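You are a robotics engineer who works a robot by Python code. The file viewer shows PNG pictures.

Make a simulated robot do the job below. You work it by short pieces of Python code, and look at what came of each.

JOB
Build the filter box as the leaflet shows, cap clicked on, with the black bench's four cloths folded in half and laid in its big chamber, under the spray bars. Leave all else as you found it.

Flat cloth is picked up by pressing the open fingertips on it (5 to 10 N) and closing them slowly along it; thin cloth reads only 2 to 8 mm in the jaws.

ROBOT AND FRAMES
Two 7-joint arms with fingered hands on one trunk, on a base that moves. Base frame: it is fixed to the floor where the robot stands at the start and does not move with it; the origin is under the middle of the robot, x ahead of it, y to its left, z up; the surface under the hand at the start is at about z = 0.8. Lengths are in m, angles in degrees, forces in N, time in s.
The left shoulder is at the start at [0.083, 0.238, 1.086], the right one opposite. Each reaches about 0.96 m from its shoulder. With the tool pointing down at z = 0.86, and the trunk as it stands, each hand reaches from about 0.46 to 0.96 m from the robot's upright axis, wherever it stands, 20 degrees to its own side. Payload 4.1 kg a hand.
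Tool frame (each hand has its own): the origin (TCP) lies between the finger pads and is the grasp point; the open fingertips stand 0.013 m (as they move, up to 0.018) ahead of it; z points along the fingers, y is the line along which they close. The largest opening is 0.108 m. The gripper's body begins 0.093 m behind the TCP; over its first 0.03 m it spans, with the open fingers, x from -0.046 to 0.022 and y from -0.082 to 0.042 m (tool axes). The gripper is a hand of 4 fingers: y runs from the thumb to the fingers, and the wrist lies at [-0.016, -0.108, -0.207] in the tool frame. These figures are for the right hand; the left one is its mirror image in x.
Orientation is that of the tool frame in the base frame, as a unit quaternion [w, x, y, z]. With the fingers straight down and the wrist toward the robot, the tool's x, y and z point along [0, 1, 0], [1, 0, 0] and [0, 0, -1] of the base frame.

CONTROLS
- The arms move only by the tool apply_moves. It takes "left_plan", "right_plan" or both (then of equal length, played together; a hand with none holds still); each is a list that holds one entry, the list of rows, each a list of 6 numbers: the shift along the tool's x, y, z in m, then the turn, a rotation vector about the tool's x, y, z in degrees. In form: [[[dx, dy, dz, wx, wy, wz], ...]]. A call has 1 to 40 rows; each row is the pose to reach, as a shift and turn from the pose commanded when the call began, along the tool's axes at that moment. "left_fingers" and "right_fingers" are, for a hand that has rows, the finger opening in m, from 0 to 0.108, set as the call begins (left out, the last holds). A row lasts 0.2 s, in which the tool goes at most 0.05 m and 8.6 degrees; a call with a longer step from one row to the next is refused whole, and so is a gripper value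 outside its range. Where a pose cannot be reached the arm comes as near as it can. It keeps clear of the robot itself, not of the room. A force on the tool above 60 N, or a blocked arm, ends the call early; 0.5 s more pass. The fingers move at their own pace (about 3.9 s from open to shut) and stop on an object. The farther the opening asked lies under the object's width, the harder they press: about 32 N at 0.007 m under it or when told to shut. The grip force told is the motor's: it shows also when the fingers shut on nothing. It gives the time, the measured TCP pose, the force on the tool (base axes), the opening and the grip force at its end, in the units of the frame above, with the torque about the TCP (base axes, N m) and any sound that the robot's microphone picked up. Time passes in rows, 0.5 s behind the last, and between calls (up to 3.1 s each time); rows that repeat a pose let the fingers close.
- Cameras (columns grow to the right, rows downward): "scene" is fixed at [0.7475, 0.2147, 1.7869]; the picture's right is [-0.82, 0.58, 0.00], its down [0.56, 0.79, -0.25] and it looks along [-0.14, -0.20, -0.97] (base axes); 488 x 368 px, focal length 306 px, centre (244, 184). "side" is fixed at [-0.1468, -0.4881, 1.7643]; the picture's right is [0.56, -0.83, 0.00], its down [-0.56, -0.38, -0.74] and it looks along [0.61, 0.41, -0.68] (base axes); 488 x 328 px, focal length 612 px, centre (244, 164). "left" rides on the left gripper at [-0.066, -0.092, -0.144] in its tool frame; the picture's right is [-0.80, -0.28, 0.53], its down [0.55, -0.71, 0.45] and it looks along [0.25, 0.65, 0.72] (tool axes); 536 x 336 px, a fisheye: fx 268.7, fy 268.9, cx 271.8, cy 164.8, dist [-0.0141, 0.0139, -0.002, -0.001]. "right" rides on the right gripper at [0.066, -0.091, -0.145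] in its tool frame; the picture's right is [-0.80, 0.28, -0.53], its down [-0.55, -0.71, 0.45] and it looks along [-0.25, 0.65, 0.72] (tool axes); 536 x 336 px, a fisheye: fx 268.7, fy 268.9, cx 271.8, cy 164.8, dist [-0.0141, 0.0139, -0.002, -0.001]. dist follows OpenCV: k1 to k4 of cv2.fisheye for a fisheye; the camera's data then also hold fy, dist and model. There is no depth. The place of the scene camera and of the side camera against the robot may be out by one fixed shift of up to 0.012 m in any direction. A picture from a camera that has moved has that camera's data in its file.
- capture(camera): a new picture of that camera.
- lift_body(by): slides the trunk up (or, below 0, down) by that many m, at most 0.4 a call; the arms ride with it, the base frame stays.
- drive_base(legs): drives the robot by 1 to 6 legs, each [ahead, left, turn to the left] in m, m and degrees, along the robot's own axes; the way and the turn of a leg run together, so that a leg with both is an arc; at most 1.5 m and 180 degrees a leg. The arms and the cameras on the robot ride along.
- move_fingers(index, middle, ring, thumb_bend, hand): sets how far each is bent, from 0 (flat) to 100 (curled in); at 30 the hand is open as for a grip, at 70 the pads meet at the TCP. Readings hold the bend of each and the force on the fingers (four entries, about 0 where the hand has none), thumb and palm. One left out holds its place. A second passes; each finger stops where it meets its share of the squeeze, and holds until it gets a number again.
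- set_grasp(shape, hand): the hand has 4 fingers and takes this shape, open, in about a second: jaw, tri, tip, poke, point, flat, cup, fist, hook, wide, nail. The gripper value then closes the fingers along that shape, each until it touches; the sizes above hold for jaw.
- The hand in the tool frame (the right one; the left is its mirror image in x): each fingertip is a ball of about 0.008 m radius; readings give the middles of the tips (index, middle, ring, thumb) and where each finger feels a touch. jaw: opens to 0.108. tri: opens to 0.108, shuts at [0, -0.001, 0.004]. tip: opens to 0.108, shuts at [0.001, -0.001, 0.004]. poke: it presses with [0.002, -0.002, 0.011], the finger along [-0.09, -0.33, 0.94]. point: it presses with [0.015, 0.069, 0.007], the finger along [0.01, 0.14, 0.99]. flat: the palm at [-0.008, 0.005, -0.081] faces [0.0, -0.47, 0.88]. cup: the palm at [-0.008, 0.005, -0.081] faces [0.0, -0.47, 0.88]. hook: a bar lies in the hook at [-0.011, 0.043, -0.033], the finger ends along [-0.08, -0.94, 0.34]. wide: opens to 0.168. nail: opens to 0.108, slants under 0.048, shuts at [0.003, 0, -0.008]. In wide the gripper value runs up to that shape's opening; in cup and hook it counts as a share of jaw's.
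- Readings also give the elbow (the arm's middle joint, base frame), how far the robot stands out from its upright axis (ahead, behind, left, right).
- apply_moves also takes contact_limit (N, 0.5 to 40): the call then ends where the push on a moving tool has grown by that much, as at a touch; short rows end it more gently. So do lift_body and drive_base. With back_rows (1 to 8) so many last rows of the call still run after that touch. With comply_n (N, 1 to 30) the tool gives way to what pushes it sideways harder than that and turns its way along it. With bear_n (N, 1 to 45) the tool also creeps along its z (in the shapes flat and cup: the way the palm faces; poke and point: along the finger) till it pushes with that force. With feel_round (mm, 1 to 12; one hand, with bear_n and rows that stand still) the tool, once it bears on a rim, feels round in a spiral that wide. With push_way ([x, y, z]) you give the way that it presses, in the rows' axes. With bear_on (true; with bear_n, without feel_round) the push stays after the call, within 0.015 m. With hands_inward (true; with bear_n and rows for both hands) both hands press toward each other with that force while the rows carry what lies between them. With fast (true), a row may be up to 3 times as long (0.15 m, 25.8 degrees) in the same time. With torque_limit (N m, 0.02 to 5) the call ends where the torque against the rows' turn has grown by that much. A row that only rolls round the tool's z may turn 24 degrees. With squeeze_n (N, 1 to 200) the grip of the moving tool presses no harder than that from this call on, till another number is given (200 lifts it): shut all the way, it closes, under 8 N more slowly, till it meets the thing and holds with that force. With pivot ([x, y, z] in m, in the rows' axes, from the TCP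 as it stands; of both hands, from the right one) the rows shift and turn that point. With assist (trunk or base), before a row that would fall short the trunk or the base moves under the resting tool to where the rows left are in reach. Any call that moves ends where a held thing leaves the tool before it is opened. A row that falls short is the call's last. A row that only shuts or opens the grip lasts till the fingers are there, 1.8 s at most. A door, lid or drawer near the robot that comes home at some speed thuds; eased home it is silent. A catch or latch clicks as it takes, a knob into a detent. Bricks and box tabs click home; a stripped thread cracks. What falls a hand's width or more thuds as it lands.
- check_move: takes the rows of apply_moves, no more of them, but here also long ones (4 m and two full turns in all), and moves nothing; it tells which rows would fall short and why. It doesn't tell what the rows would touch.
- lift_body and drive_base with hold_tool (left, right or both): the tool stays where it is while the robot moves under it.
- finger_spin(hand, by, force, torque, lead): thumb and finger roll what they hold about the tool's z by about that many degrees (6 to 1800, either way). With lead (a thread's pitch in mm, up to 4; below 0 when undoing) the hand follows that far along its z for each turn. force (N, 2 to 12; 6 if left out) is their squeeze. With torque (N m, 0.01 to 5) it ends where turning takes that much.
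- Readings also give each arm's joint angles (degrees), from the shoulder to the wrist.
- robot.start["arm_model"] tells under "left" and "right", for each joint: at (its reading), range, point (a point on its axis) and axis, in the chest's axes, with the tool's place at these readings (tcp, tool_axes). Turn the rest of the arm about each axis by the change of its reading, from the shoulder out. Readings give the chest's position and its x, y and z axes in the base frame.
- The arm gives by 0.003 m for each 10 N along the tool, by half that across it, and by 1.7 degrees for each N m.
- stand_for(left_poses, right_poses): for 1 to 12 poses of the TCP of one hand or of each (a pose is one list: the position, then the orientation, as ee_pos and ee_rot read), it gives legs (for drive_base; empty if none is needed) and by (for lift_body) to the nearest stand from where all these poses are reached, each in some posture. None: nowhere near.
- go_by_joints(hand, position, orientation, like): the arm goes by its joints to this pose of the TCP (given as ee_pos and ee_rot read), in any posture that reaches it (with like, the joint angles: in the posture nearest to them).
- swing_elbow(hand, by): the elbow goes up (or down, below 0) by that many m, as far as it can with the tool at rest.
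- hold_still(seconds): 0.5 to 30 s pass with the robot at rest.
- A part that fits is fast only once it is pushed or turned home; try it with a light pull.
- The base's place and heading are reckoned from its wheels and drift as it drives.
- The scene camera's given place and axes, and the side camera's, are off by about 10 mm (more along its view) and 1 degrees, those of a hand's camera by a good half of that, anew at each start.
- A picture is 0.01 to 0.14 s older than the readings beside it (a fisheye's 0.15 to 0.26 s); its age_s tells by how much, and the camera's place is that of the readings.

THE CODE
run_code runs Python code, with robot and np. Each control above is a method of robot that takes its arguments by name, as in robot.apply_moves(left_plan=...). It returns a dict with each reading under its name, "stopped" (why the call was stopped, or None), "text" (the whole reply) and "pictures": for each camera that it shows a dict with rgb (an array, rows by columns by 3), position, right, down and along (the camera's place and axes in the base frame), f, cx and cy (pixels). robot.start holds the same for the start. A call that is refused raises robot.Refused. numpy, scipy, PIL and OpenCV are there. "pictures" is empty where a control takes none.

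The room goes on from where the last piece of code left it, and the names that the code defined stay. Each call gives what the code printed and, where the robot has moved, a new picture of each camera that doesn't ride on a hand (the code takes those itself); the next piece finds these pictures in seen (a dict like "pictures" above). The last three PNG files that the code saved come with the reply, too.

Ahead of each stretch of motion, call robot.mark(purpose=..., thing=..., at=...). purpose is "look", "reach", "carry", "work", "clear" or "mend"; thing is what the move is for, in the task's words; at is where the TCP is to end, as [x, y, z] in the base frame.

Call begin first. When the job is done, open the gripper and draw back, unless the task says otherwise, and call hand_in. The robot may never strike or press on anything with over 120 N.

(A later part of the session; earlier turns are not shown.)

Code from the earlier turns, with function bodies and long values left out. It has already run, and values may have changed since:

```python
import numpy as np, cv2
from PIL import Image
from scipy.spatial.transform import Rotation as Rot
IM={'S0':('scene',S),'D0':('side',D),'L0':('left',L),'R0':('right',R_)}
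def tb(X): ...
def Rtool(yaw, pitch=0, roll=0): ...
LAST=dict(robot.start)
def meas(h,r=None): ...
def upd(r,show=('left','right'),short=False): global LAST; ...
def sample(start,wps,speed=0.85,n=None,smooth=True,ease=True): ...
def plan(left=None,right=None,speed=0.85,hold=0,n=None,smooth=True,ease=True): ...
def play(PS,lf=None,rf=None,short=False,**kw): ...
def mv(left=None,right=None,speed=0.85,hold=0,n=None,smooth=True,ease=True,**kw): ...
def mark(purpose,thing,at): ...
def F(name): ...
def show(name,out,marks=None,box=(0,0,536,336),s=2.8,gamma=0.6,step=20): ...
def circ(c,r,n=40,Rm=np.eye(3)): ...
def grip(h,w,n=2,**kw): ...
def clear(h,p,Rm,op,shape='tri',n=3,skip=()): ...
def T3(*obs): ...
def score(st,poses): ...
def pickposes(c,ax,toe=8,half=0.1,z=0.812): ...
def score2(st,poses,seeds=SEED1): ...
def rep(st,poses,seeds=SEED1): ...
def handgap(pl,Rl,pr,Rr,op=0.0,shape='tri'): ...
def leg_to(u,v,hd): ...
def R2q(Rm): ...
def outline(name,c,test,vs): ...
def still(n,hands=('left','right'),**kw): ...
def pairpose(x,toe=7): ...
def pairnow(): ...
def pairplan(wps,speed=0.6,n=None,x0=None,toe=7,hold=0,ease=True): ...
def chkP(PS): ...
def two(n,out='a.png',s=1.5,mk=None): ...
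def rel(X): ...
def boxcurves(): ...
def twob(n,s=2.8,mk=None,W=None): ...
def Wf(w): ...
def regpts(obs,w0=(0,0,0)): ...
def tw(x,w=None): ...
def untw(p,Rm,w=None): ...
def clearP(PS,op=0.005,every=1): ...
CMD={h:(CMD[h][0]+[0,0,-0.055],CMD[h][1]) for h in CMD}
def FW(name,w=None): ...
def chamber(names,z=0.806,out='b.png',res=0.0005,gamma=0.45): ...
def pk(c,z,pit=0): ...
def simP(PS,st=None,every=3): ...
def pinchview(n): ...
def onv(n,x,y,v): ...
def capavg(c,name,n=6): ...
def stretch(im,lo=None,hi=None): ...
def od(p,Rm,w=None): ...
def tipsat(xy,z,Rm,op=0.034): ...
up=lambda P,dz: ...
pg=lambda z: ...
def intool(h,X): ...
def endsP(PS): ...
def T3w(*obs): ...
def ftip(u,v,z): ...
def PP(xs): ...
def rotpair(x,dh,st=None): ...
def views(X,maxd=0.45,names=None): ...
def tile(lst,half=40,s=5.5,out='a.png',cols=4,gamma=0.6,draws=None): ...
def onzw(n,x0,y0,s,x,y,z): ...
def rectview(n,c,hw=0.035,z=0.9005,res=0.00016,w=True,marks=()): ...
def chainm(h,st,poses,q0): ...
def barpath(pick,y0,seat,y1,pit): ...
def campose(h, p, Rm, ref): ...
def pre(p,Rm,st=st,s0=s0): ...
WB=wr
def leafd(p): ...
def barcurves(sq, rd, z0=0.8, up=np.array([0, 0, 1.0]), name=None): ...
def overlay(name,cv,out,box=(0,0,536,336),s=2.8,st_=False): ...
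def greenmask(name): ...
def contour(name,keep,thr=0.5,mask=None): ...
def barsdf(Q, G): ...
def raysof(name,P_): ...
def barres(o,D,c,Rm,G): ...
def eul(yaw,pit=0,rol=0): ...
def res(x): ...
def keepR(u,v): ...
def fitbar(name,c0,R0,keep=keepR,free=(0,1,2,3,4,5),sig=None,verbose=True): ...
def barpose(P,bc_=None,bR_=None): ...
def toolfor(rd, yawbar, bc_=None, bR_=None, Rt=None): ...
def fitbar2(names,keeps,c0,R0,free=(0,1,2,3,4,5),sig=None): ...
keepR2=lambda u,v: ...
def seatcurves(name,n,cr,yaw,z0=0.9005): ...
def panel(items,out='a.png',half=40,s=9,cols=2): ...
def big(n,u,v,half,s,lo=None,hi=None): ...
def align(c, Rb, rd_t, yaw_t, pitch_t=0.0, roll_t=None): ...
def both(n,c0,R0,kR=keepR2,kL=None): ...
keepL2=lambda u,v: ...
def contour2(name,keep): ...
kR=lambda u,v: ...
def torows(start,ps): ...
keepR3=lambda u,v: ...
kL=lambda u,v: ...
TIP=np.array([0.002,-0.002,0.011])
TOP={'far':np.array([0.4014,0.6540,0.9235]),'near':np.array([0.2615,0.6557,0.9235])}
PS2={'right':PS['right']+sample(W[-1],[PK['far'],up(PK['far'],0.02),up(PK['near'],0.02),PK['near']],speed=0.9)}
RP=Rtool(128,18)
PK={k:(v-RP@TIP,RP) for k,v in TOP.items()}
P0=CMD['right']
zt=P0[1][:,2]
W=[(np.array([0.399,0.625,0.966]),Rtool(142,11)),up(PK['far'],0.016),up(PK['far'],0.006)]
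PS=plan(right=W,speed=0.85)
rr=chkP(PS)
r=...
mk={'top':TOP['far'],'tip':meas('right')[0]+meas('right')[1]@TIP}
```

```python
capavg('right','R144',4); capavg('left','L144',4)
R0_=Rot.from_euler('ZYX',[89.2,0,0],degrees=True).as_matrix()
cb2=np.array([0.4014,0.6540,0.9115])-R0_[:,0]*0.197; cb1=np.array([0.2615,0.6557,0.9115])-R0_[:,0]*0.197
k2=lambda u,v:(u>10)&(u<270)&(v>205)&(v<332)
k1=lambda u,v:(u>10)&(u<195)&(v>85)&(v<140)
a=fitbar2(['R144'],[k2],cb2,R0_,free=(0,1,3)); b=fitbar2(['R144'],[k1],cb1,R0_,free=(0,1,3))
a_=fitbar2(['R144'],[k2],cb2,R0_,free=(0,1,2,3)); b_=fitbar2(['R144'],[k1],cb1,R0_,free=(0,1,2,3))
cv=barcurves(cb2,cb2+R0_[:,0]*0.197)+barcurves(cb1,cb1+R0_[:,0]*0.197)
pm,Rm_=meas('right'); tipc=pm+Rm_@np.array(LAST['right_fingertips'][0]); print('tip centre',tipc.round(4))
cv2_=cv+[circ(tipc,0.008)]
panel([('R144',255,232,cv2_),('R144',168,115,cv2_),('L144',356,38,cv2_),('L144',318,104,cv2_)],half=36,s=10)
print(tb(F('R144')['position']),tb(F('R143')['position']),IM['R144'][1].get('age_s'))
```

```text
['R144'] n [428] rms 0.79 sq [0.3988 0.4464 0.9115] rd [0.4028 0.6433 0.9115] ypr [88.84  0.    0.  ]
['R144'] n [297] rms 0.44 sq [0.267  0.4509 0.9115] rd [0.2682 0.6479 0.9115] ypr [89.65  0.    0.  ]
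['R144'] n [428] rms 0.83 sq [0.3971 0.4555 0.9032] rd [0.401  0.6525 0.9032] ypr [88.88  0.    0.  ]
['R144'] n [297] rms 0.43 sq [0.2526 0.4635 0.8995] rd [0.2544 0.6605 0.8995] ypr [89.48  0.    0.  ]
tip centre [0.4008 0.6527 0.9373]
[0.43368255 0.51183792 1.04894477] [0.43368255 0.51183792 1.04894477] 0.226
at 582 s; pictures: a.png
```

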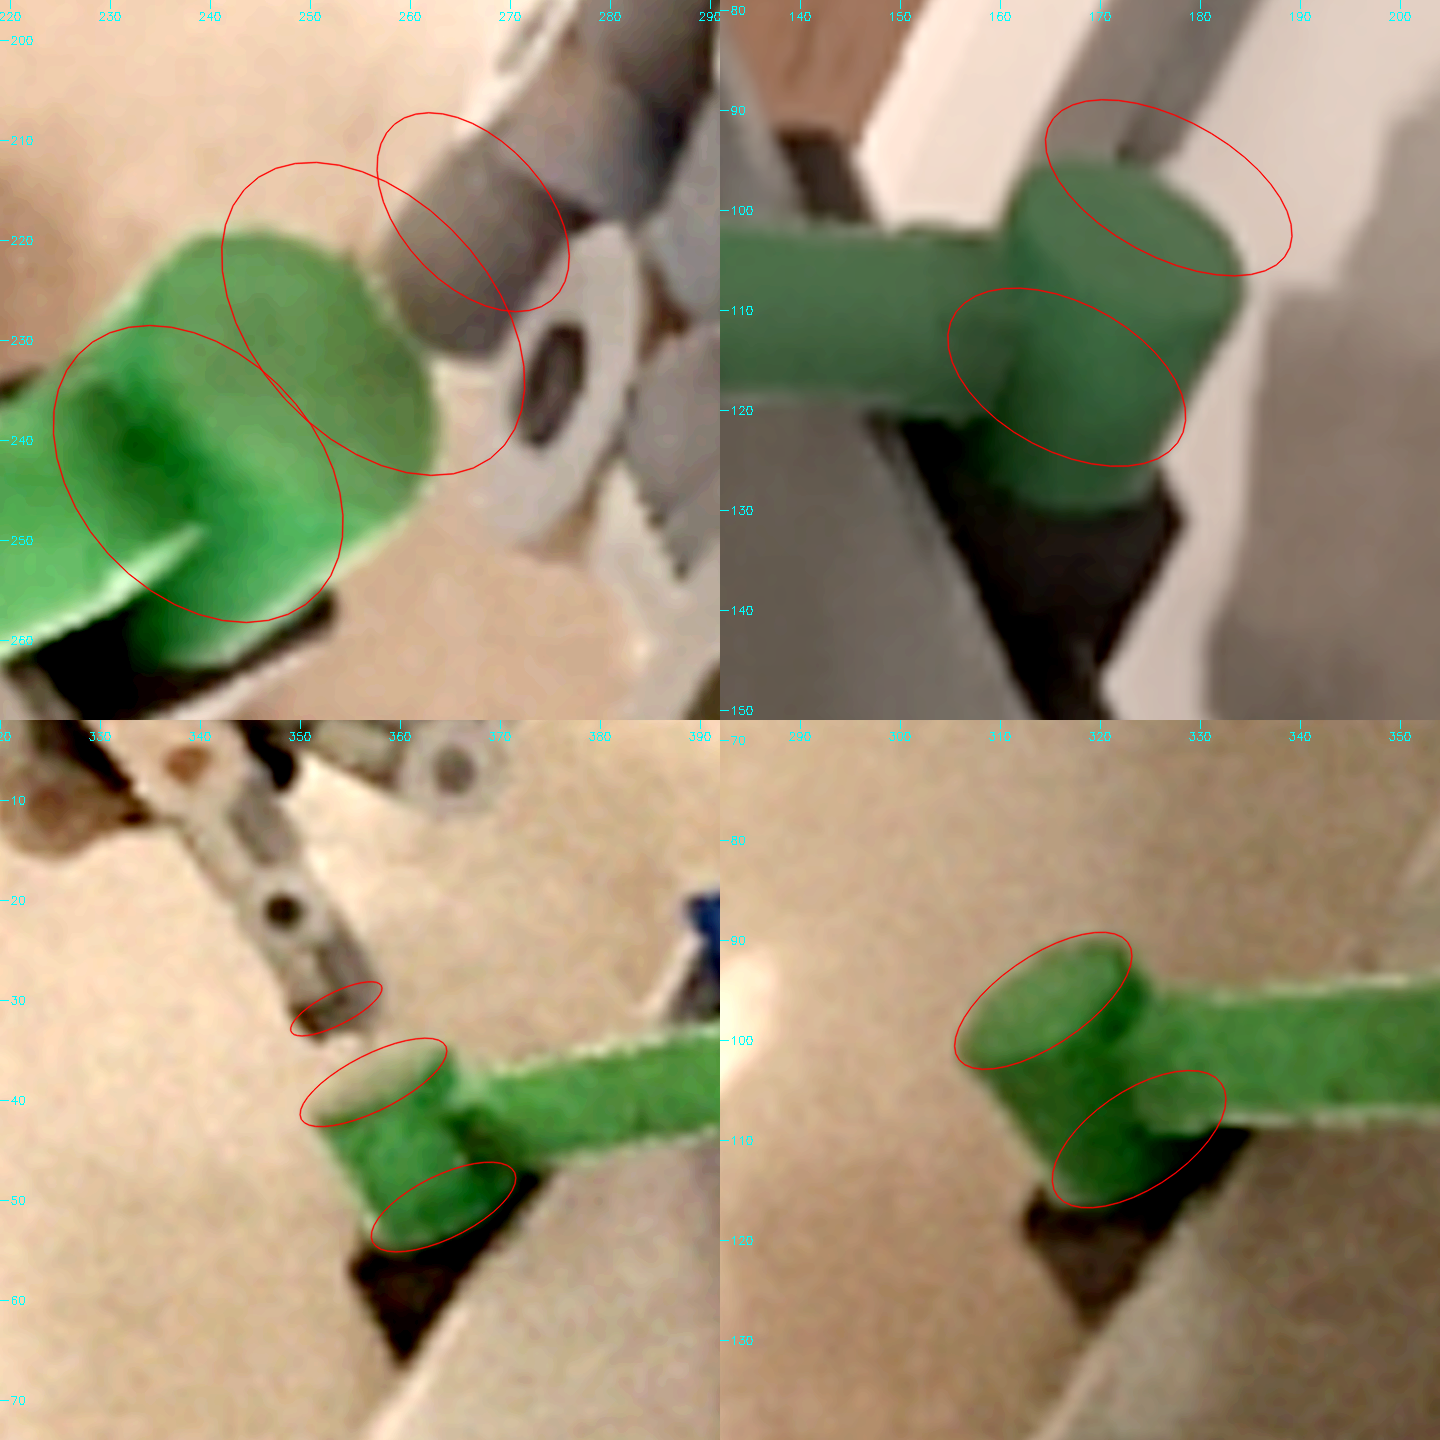

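```python
top=T3(('L144',0,0,1,357.5,38.6),('R144',0,0,1,247.8,233.8)); tip=T3(('L144',0,0,1,353.2,28.8),('R144',0,0,1,265.5,223.5))
print(top,tip,tip[0]-top[0])
rr=robot.capture(camera='right'); print(rr['text'][:1500])
ims=[big('R144',262,228,30,12),big('L144',352,32,30,12)]; Image.fromarray(np.hstack(ims)).save('a.png')
twob(144,W=Wf(WB))
```

```text
(array([0.4012, 0.6512, 0.9203]), 3.7) (array([0.404 , 0.6517, 0.9375]), 2.9) [0.0028 0.0005 0.0172]
taken
at 582 s; pictures: a.png, L.png, R.png
```

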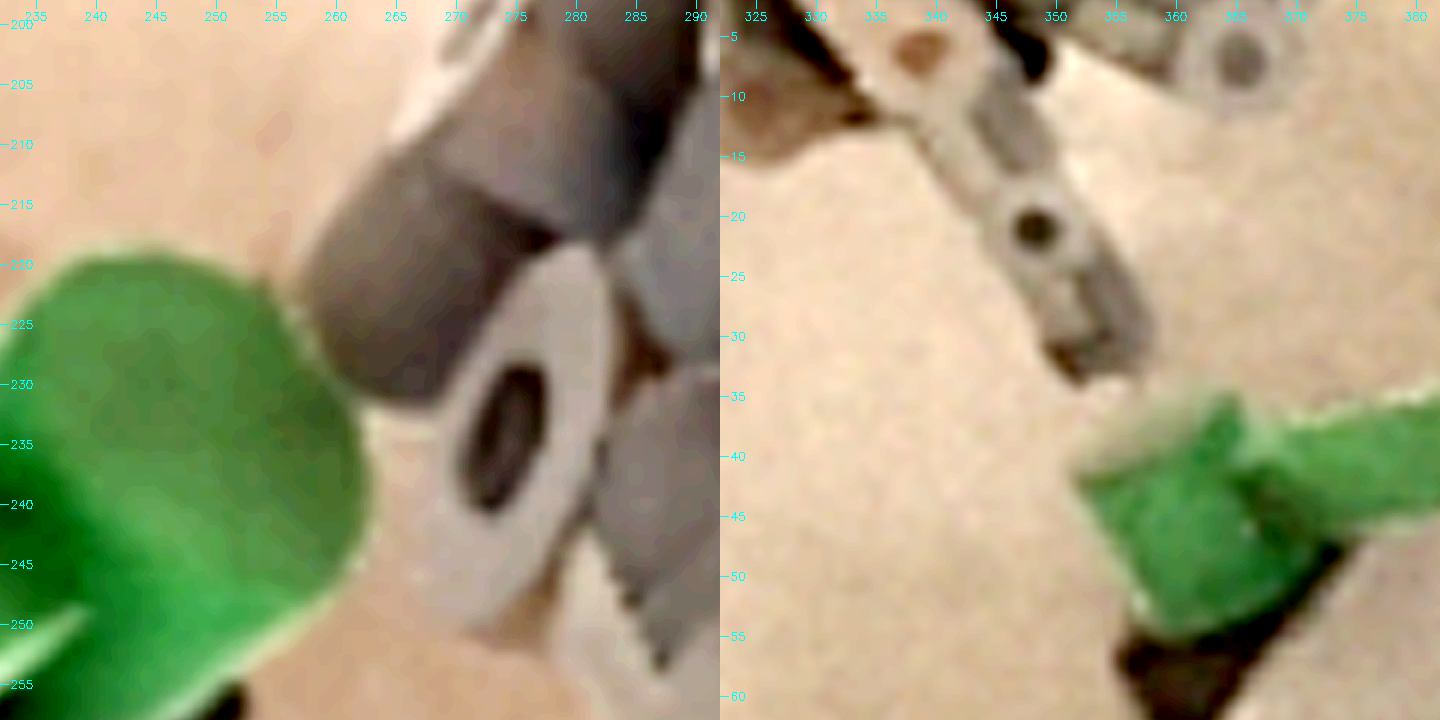

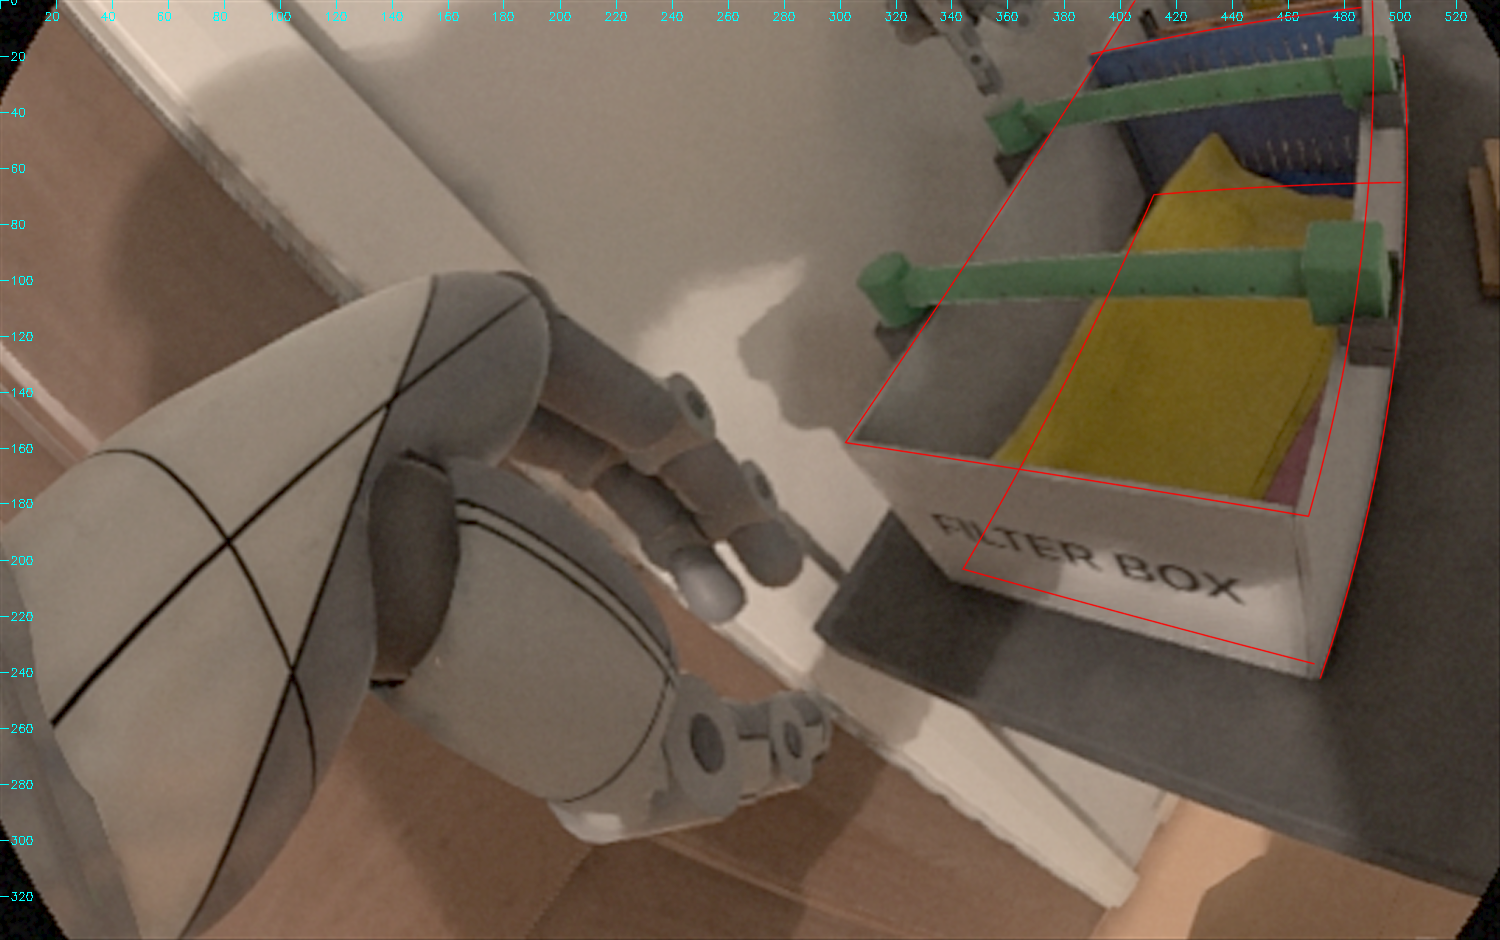

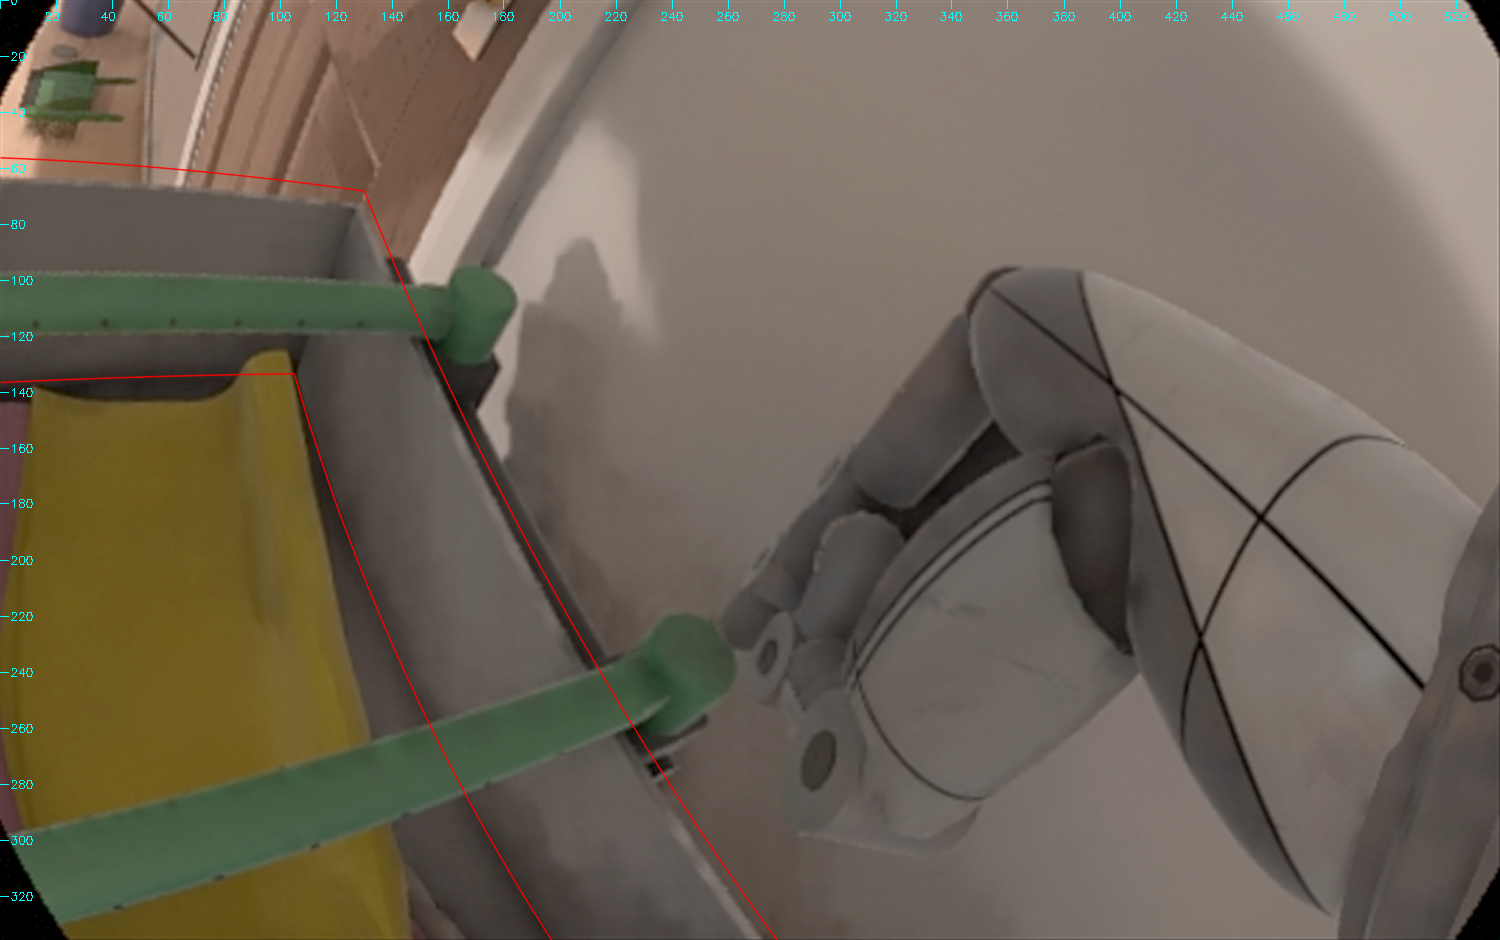

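```python
P0=CMD['right']; Pd=(P0[0]+[-0.002,0,-0.004],P0[1])
mark('work','round end of spray bar 2',PK['far'][0])
r=play({'right':[Pd]*8},bear_n=15,push_way=[float(x) for x in P0[1].T@[0,0,-1]])
print(r.get('right_touch'),r.get('right_mean force'))
capavg('left','L145',4); capavg('right','R145',4)
ims=[big('R145',255,228,30,12),big('L145',358,40,30,12)]; Image.fromarray(np.hstack(ims)).save('a.png')
```

```text
t 584.4 stopped: None
  TEXT: right joints allow a turn about the tool's z of: [130.0, -150.0]
  right p [0.4028 0.654  0.9337] yaw 128.4 z [-0.197  0.247 -0.949] F [ 0.9 -2.6 13.9] T [0.2  0.2  0.23] open 0.0 grip 0.0 [13.7, 0.0, 0.0, 0.1, 0.0, 0.0]
    q [32.1, 33.9, -30.7, 91.9, 81.5, -57.7, -44.1] elbow [0.452 0.194 1.092] tips [[0.0031, -0.0013, 0.0031], [-0.0109, -0.0039, -0.0504], [-0.0268, -0.0065, -0.0592], [0.0057, -0.0047, -0.0442]] chest z 1.3472
[[0.0048, 0.0029, 0.0114], None, None, None] [0.39, -2.56, 14.82]
at 584 s; pictures: scene, side, a.png
```

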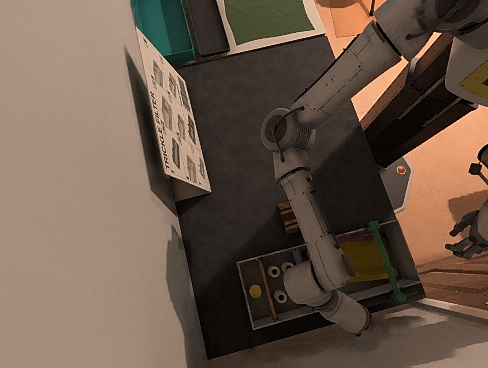

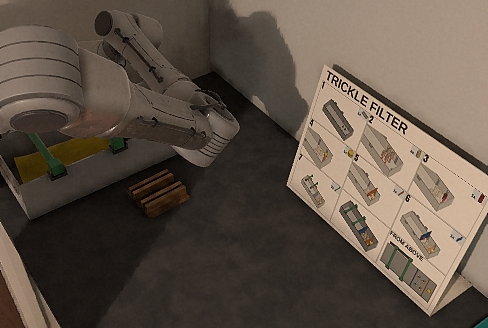

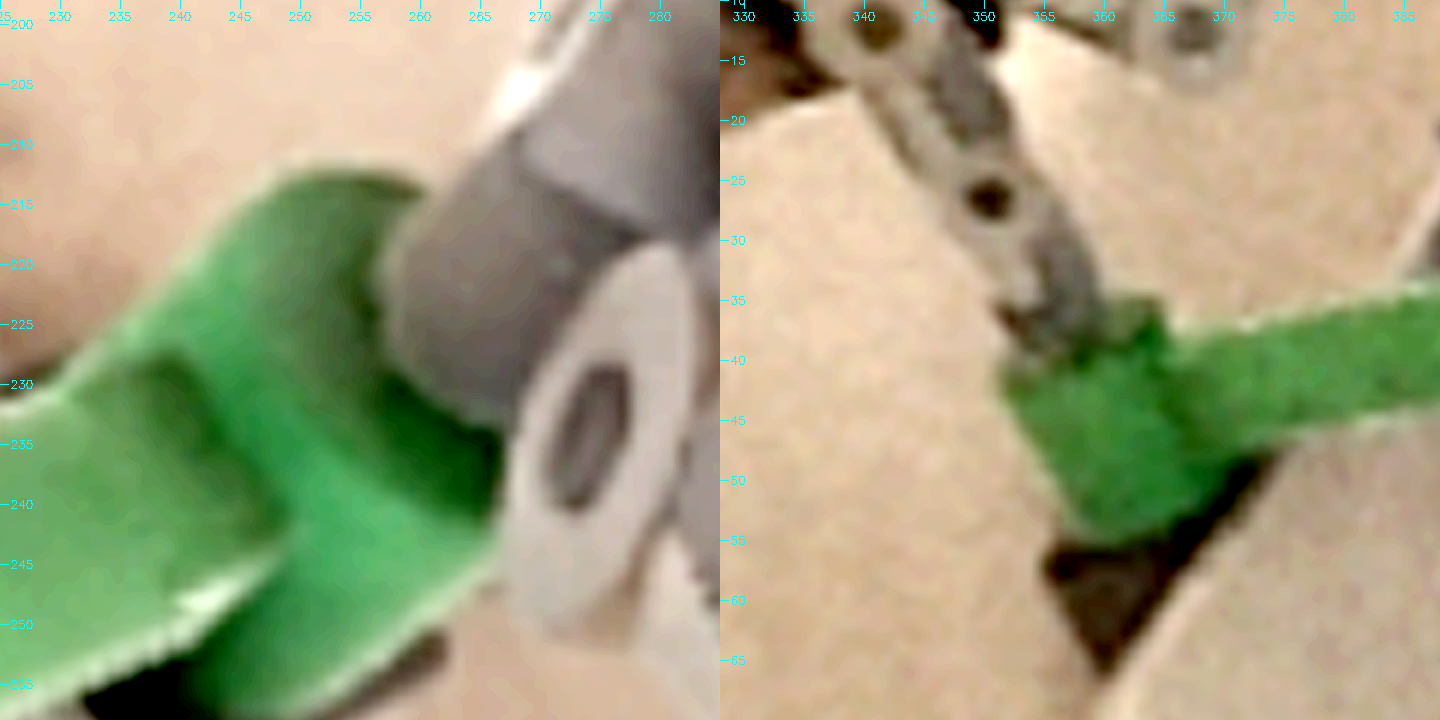

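```python
pr=meas('right'); pl=CMD['left']
CMD['right']=pr
RE=(np.array([0.44,0.33,1.01]),Rtool(112,12)); LE=(np.array([0.035,0.555,0.945]),Rtool(52,15))
PS=plan(left=[LE],right=[(pr[0]+[0,-0.004,0.035],pr[1]),(np.array([0.41,0.59,1.0]),Rtool(126,17)),RE],speed=0.85,hold=1)
chkP(PS); simP(PS,every=4)
for P in PS['right'][::2]: print(P[0].round(3),clear('right',*untw(*P),0.0,'tri',2))
print(clear('right',*untw(*RE),0.108,'jaw',3),clear('left',*untw(*LE),0.08,'tri',3),clear('left',*untw(*pl),0.026,'tri',3))
print([ (j['range']) for j in robot.start['arm_model']['left']['joints']] if 'joints' in robot.start['arm_model']['left'] else robot.start['arm_model']['left'].keys())
```

```text
12 rows: every row is in reach
left 
left 0 [0.083 0.551 0.954] err 0.000 0.0 marg 9 [ -1.  26. -64. 135. -36. -86.  59.] elb [-0.33  0.46  0.99]
left 4 [0.062 0.553 0.95 ] err 0.000 0.0 marg 7 [ -8.  25. -59. 137. -37. -81.  55.] elb [-0.36  0.43  0.99]
left 8 [0.041 0.555 0.946] err 0.000 0.0 marg 6 [-13.  27. -57. 138. -37. -77.  53.] elb [-0.38  0.41  1.  ]
left 11 [0.035 0.555 0.945] err 0.000 0.0 marg 6 [-14.  27. -56. 138. -37. -76.  52.] elb [-0.39  0.4   1.  ]
right 0 [0.403 0.653 0.955] err 0.000 0.0 marg 50 [ 33.  35. -31.  94.  82. -58. -42.] elb [0.46 0.19 1.1 ]
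right 4 [0.418 0.523 1.005] err 0.000 0.0 marg 25 [ 20.  53. -26. 119.  80. -55. -26.] elb [0.49 0.06 1.14]
right 8 [0.435 0.372 1.01 ] err 0.000 0.0 marg 10 [ -6.  71. -12. 134.  82. -44. -23.] elb [ 0.47 -0.1   1.22]
right 11 [0.44 0.33 1.01] err 0.000 0.0 marg 7 [-17.  76.  -5. 137.  85. -39. -26.] elb [ 0.46 -0.14  1.25]
[0.403 0.653 0.955] [(0.0194, 'leftwall', 'middle'), (0.0232, 'manif', 'thumb')]
[0.409 0.598 0.999] [(0.0722, 'leftwall', 'middle'), (0.0752, 'manif', 'middle')]
[0.418 0.523 1.005] [(0.0963, 'cradles', 'thumb'), (0.0973, 'blueIn', 'thumb')]
[0.427 0.447 1.008] [(0.0805, 'cradles', 'thumb'), (0.0947, 'boxR', 'thumb')]
[0.435 0.372 1.01 ] [(0.0994, 'cradles', 'middle'), (0.1202, 'blueIn', 'middle')]
[0.44 0.33 1.01] [(0.1251, 'cradles', 'middle'), (0.1469, 'blueIn', 'middle')]
[(0.1046, 'cradles', 'middle'), (0.1249, 'blueIn', 'ring'), (0.1264, 'boxR', 'middle')] [(0.1087, 'leftwall', 'middle'), (0.1134, 'boxN', 'index'), (0.1227, 'boxL', 'index')] [(0.0845, 'boxN', 'index'), (0.1096, 'boxL', 'index'), (0.1186, 'manif', 'index')]
dict_keys(['at', 'range', 'point', 'axis', 'slides', 'tcp', 'tool_axes'])
at 584 s; pictures: scene, side
```

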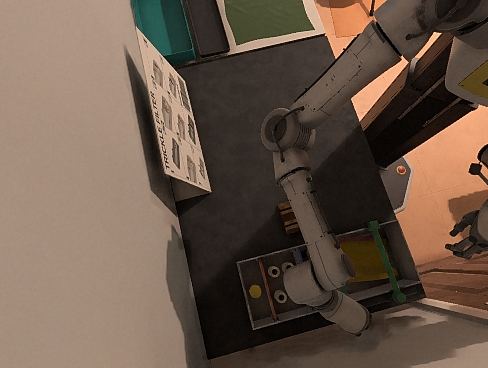

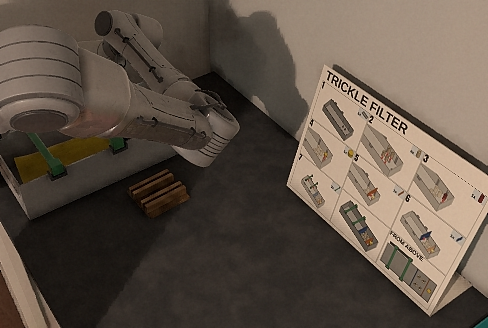

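```python
RE=(np.array([0.46,0.36,1.015]),Rtool(115,12)); LE=(np.array([0.05,0.553,0.95]),Rtool(52,15))
PS=plan(left=[LE],right=[(pr[0]+[0,-0.004,0.038],pr[1]),(np.array([0.412,0.59,1.003]),Rtool(126,17)),RE],speed=0.85)
rr=chkP(PS)
if 'every row' in rr['text']:
    mark('clear','filter box',RE[0])
    r=play(PS,lf=0.075)
    upd(robot.set_grasp(shape='jaw',hand='right'),('right',))
capavg('left','L146',6); capavg('right','R146',6); ps=capavg('scene','S146',8); capavg('side','D146',8)
show('L146','a.png',box=(250,0,536,260),s=4.5); show('R146','b.png')
Image.fromarray(stretch(np.array(Image.fromarray(ps['rgb']).crop((215,180,445,345)).resize((1380,990),Image.LANCZOS)))).save('c.png')
```

```text
10 rows: every row is in reach
left 
t 587.6 stopped: None
  TEXT: left joints allow a turn about the tool's z of: [280.0, -70.0] | right joints allow a turn about the tool's z of: [60.0, -190.0]
  left p [0.0497 0.5534 0.9497] yaw 52.1 z [ 0.162  0.206 -0.965] F [ 0.1  0.5 -0.9] T [ 0.13 -0.4   0.1 ] open 0.073 grip 0.0 [0.0, 0.0, 0.1, 0.1, 0.1, 0.0]
    q [-4.1, 32.3, -64.6, 138.5, -37.1, -83.3, 62.6] elbow [-0.375  0.47   1.009] tips [[-0.0079, 0.0445, 0.0043], [0.0088, 0.045, 0.0036], [0.0257, -0.0079, -0.0592], [0.0051, -0.0453, 0.0032]] chest z 1.3477
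  right p [0.4581 0.3593 1.0099] yaw 114.8 z [-0.083  0.187 -0.979] F [-0.6 -0.  -0.5] T [0.23 0.08 0.08] open 0.0 grip 0.0 [0.0, 0.0, 0.0, 0.1, 0.0, 0.0]
    q [-9.4, 64.7, -2.1, 132.2, 85.4, -53.8, -29.3] elbow [ 0.451 -0.103  1.182] tips [[0.0026, 0.0009, 0.0034], [-0.0109, -0.0039, -0.0504], [-0.0268, -0.0065, -0.0592], [0.0057, -0.0047, -0.0442]] chest z 1.3477
t 588.5 stopped: None
  right p [0.4581 0.3594 1.0098] yaw 114.8 z [-0.083  0.187 -0.979] F [-0.8  0.2 -0.5] T [0.22 0.05 0.08] open 0.1018 grip 0.1 [0.0, 0.0, 0.1, 0.0, 0.1, 0.0]
    q [-9.4, 64.7, -2.1, 132.2, 85.4, -53.8, -29.3] elbow [ 0.451 -0.103  1.182] tips [[0.0069, 0.0576, 0.0049], [-0.0105, 0.0533, 0.0042], [-0.0271, 0.0528, 0.0024], [-0.0067, -0.0583, 0.0029]] chest z 1.3477
at 589 s; pictures: scene, side, a.png, b.png, c.png
```

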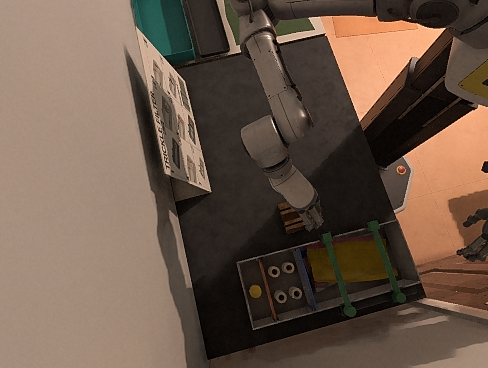

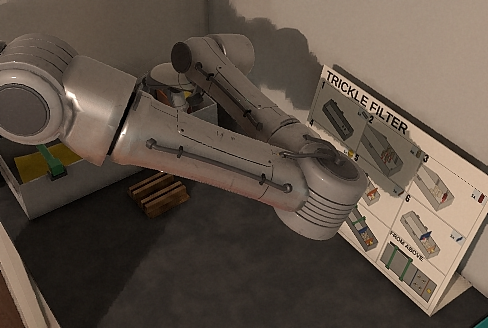

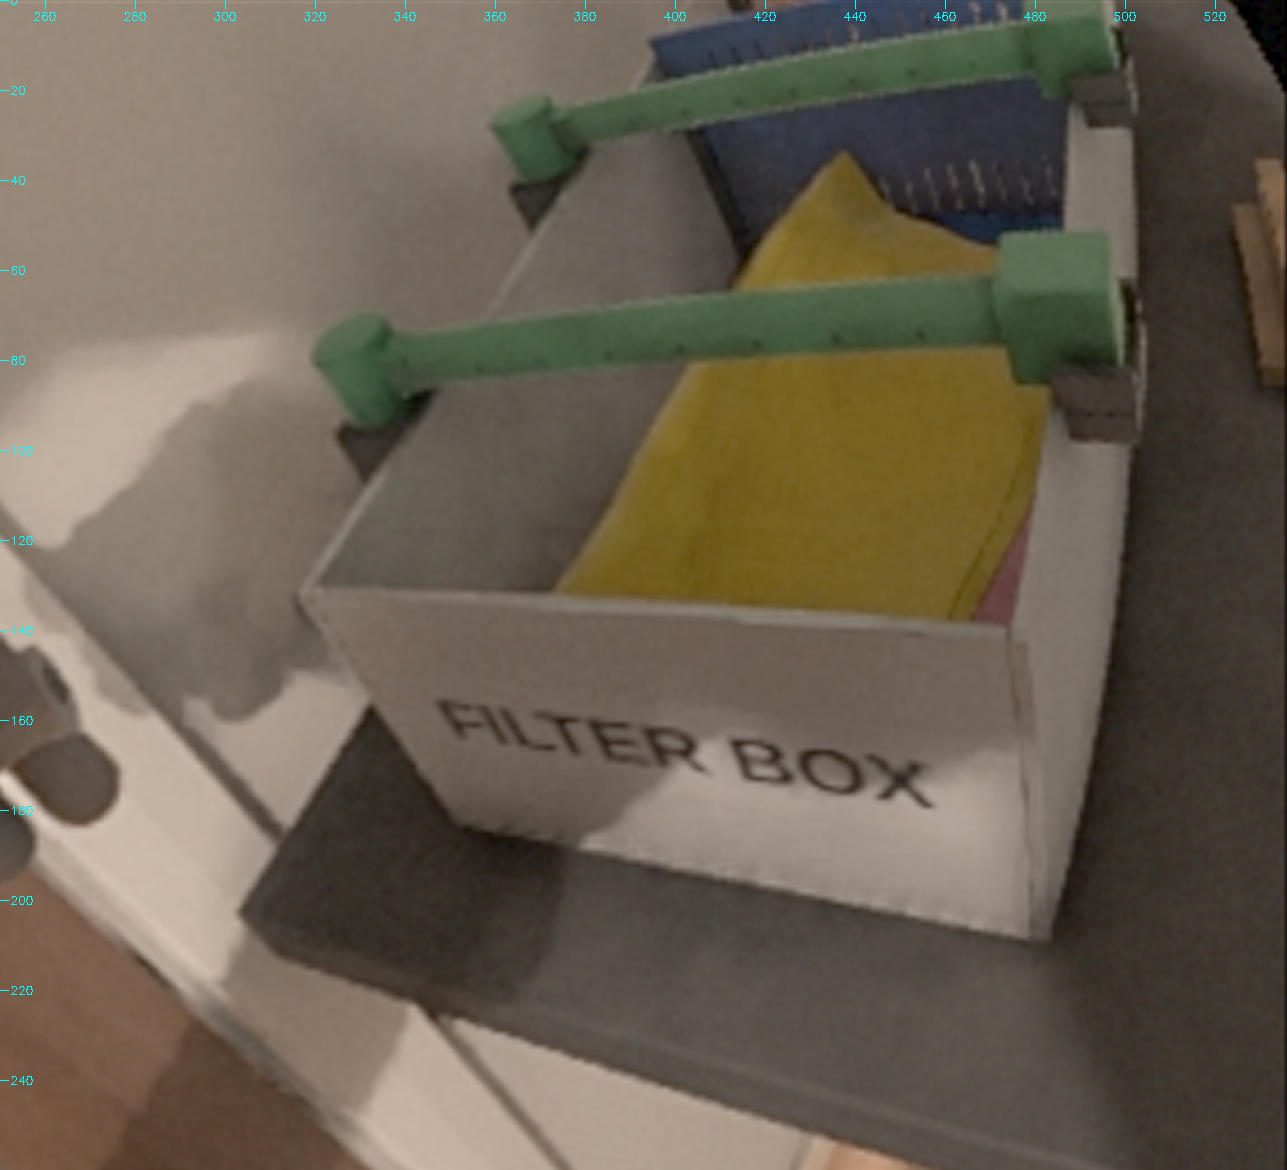

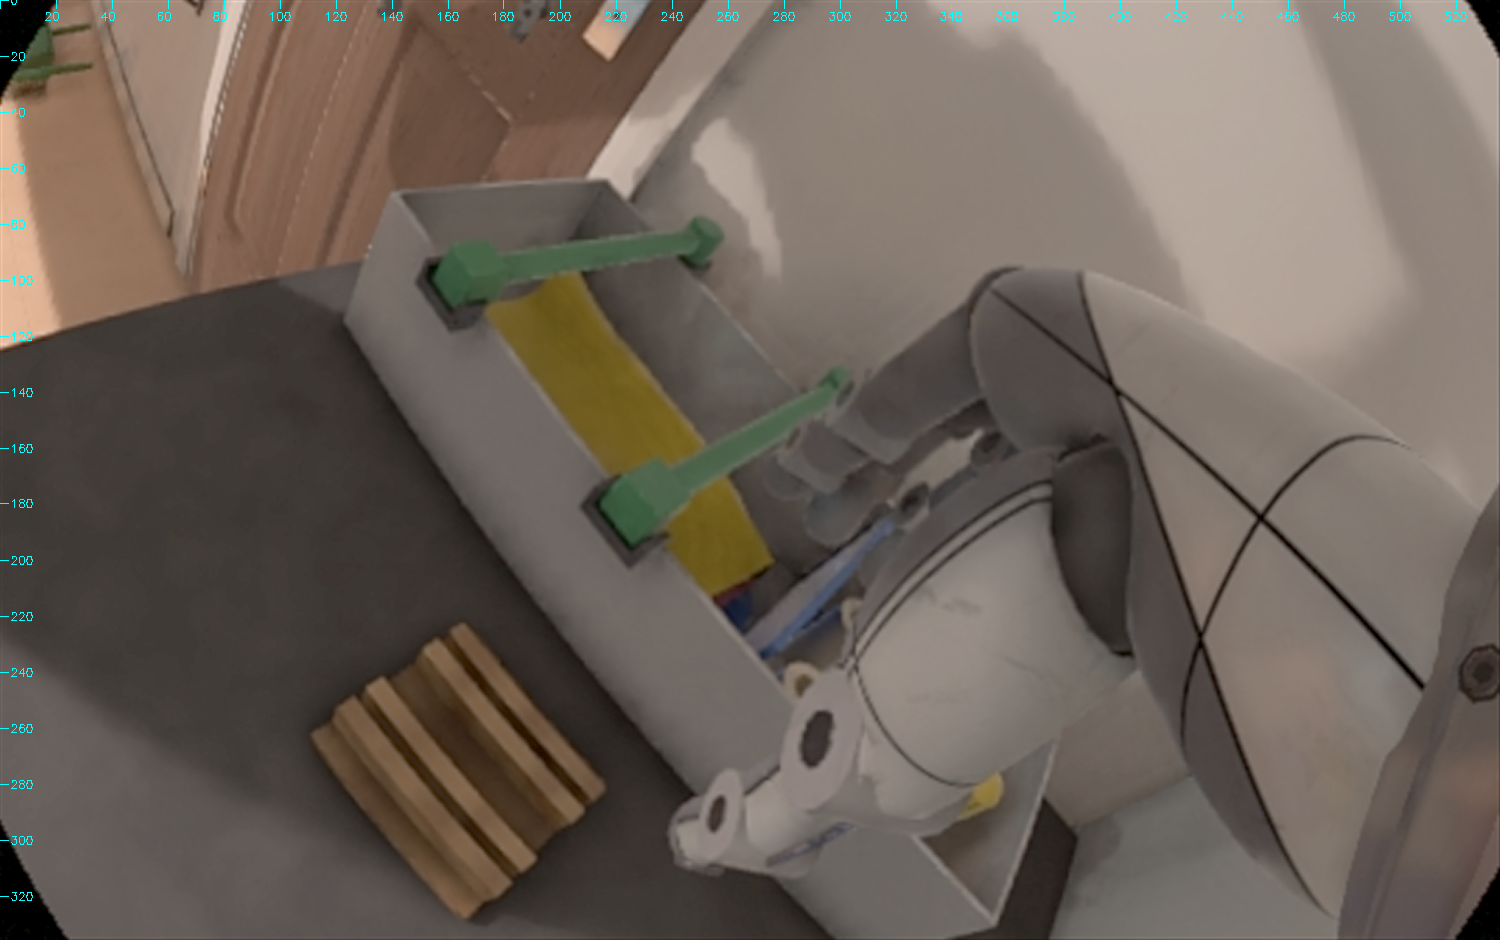

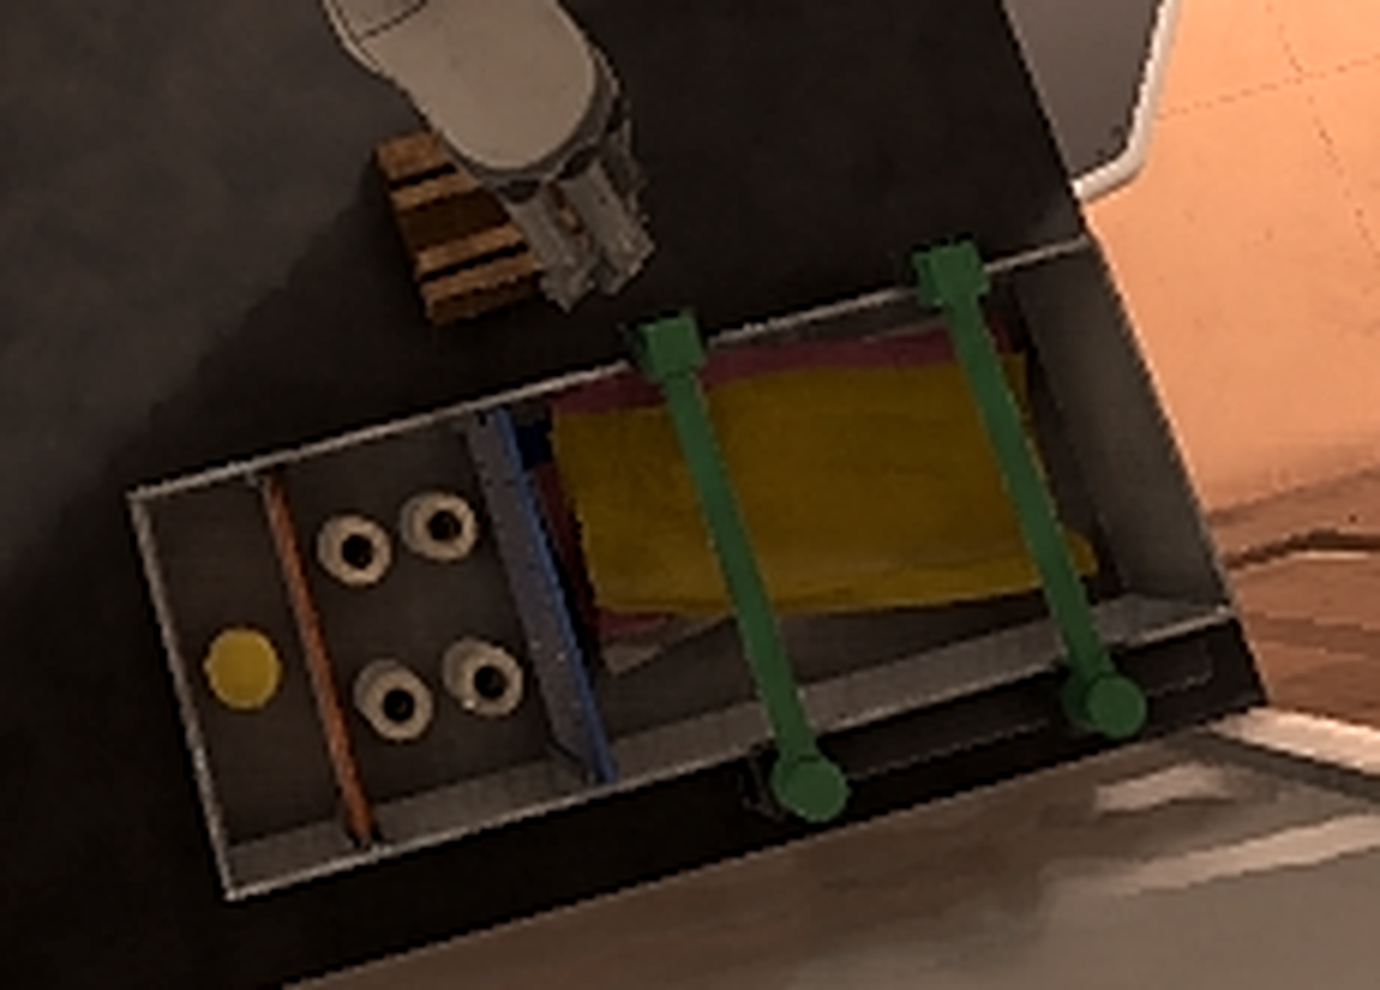

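```python
g=lambda a:(255*(a/255.)**0.7).astype(np.uint8)
a=g(IM['S0'][1]['rgb']); b=g(IM['S146'][1]['rgb'])
Image.fromarray(np.hstack([a[:,100:],b[:,100:]])).resize((1552,736),Image.LANCZOS).save('a.png')
a=g(IM['D0'][1]['rgb']); b=g(IM['D146'][1]['rgb'])
Image.fromarray(np.hstack([a,b])).resize((1562,525),Image.LANCZOS).save('b.png')
capavg('right','R147',6)
panel([('R147',168,102,[]),('R147',228,182,[]),('L146',335,86,[]),('L146',370,34,[])],half=26,s=13,out='c.png')
```

```text
at 589 s; pictures: a.png, b.png, c.png
```

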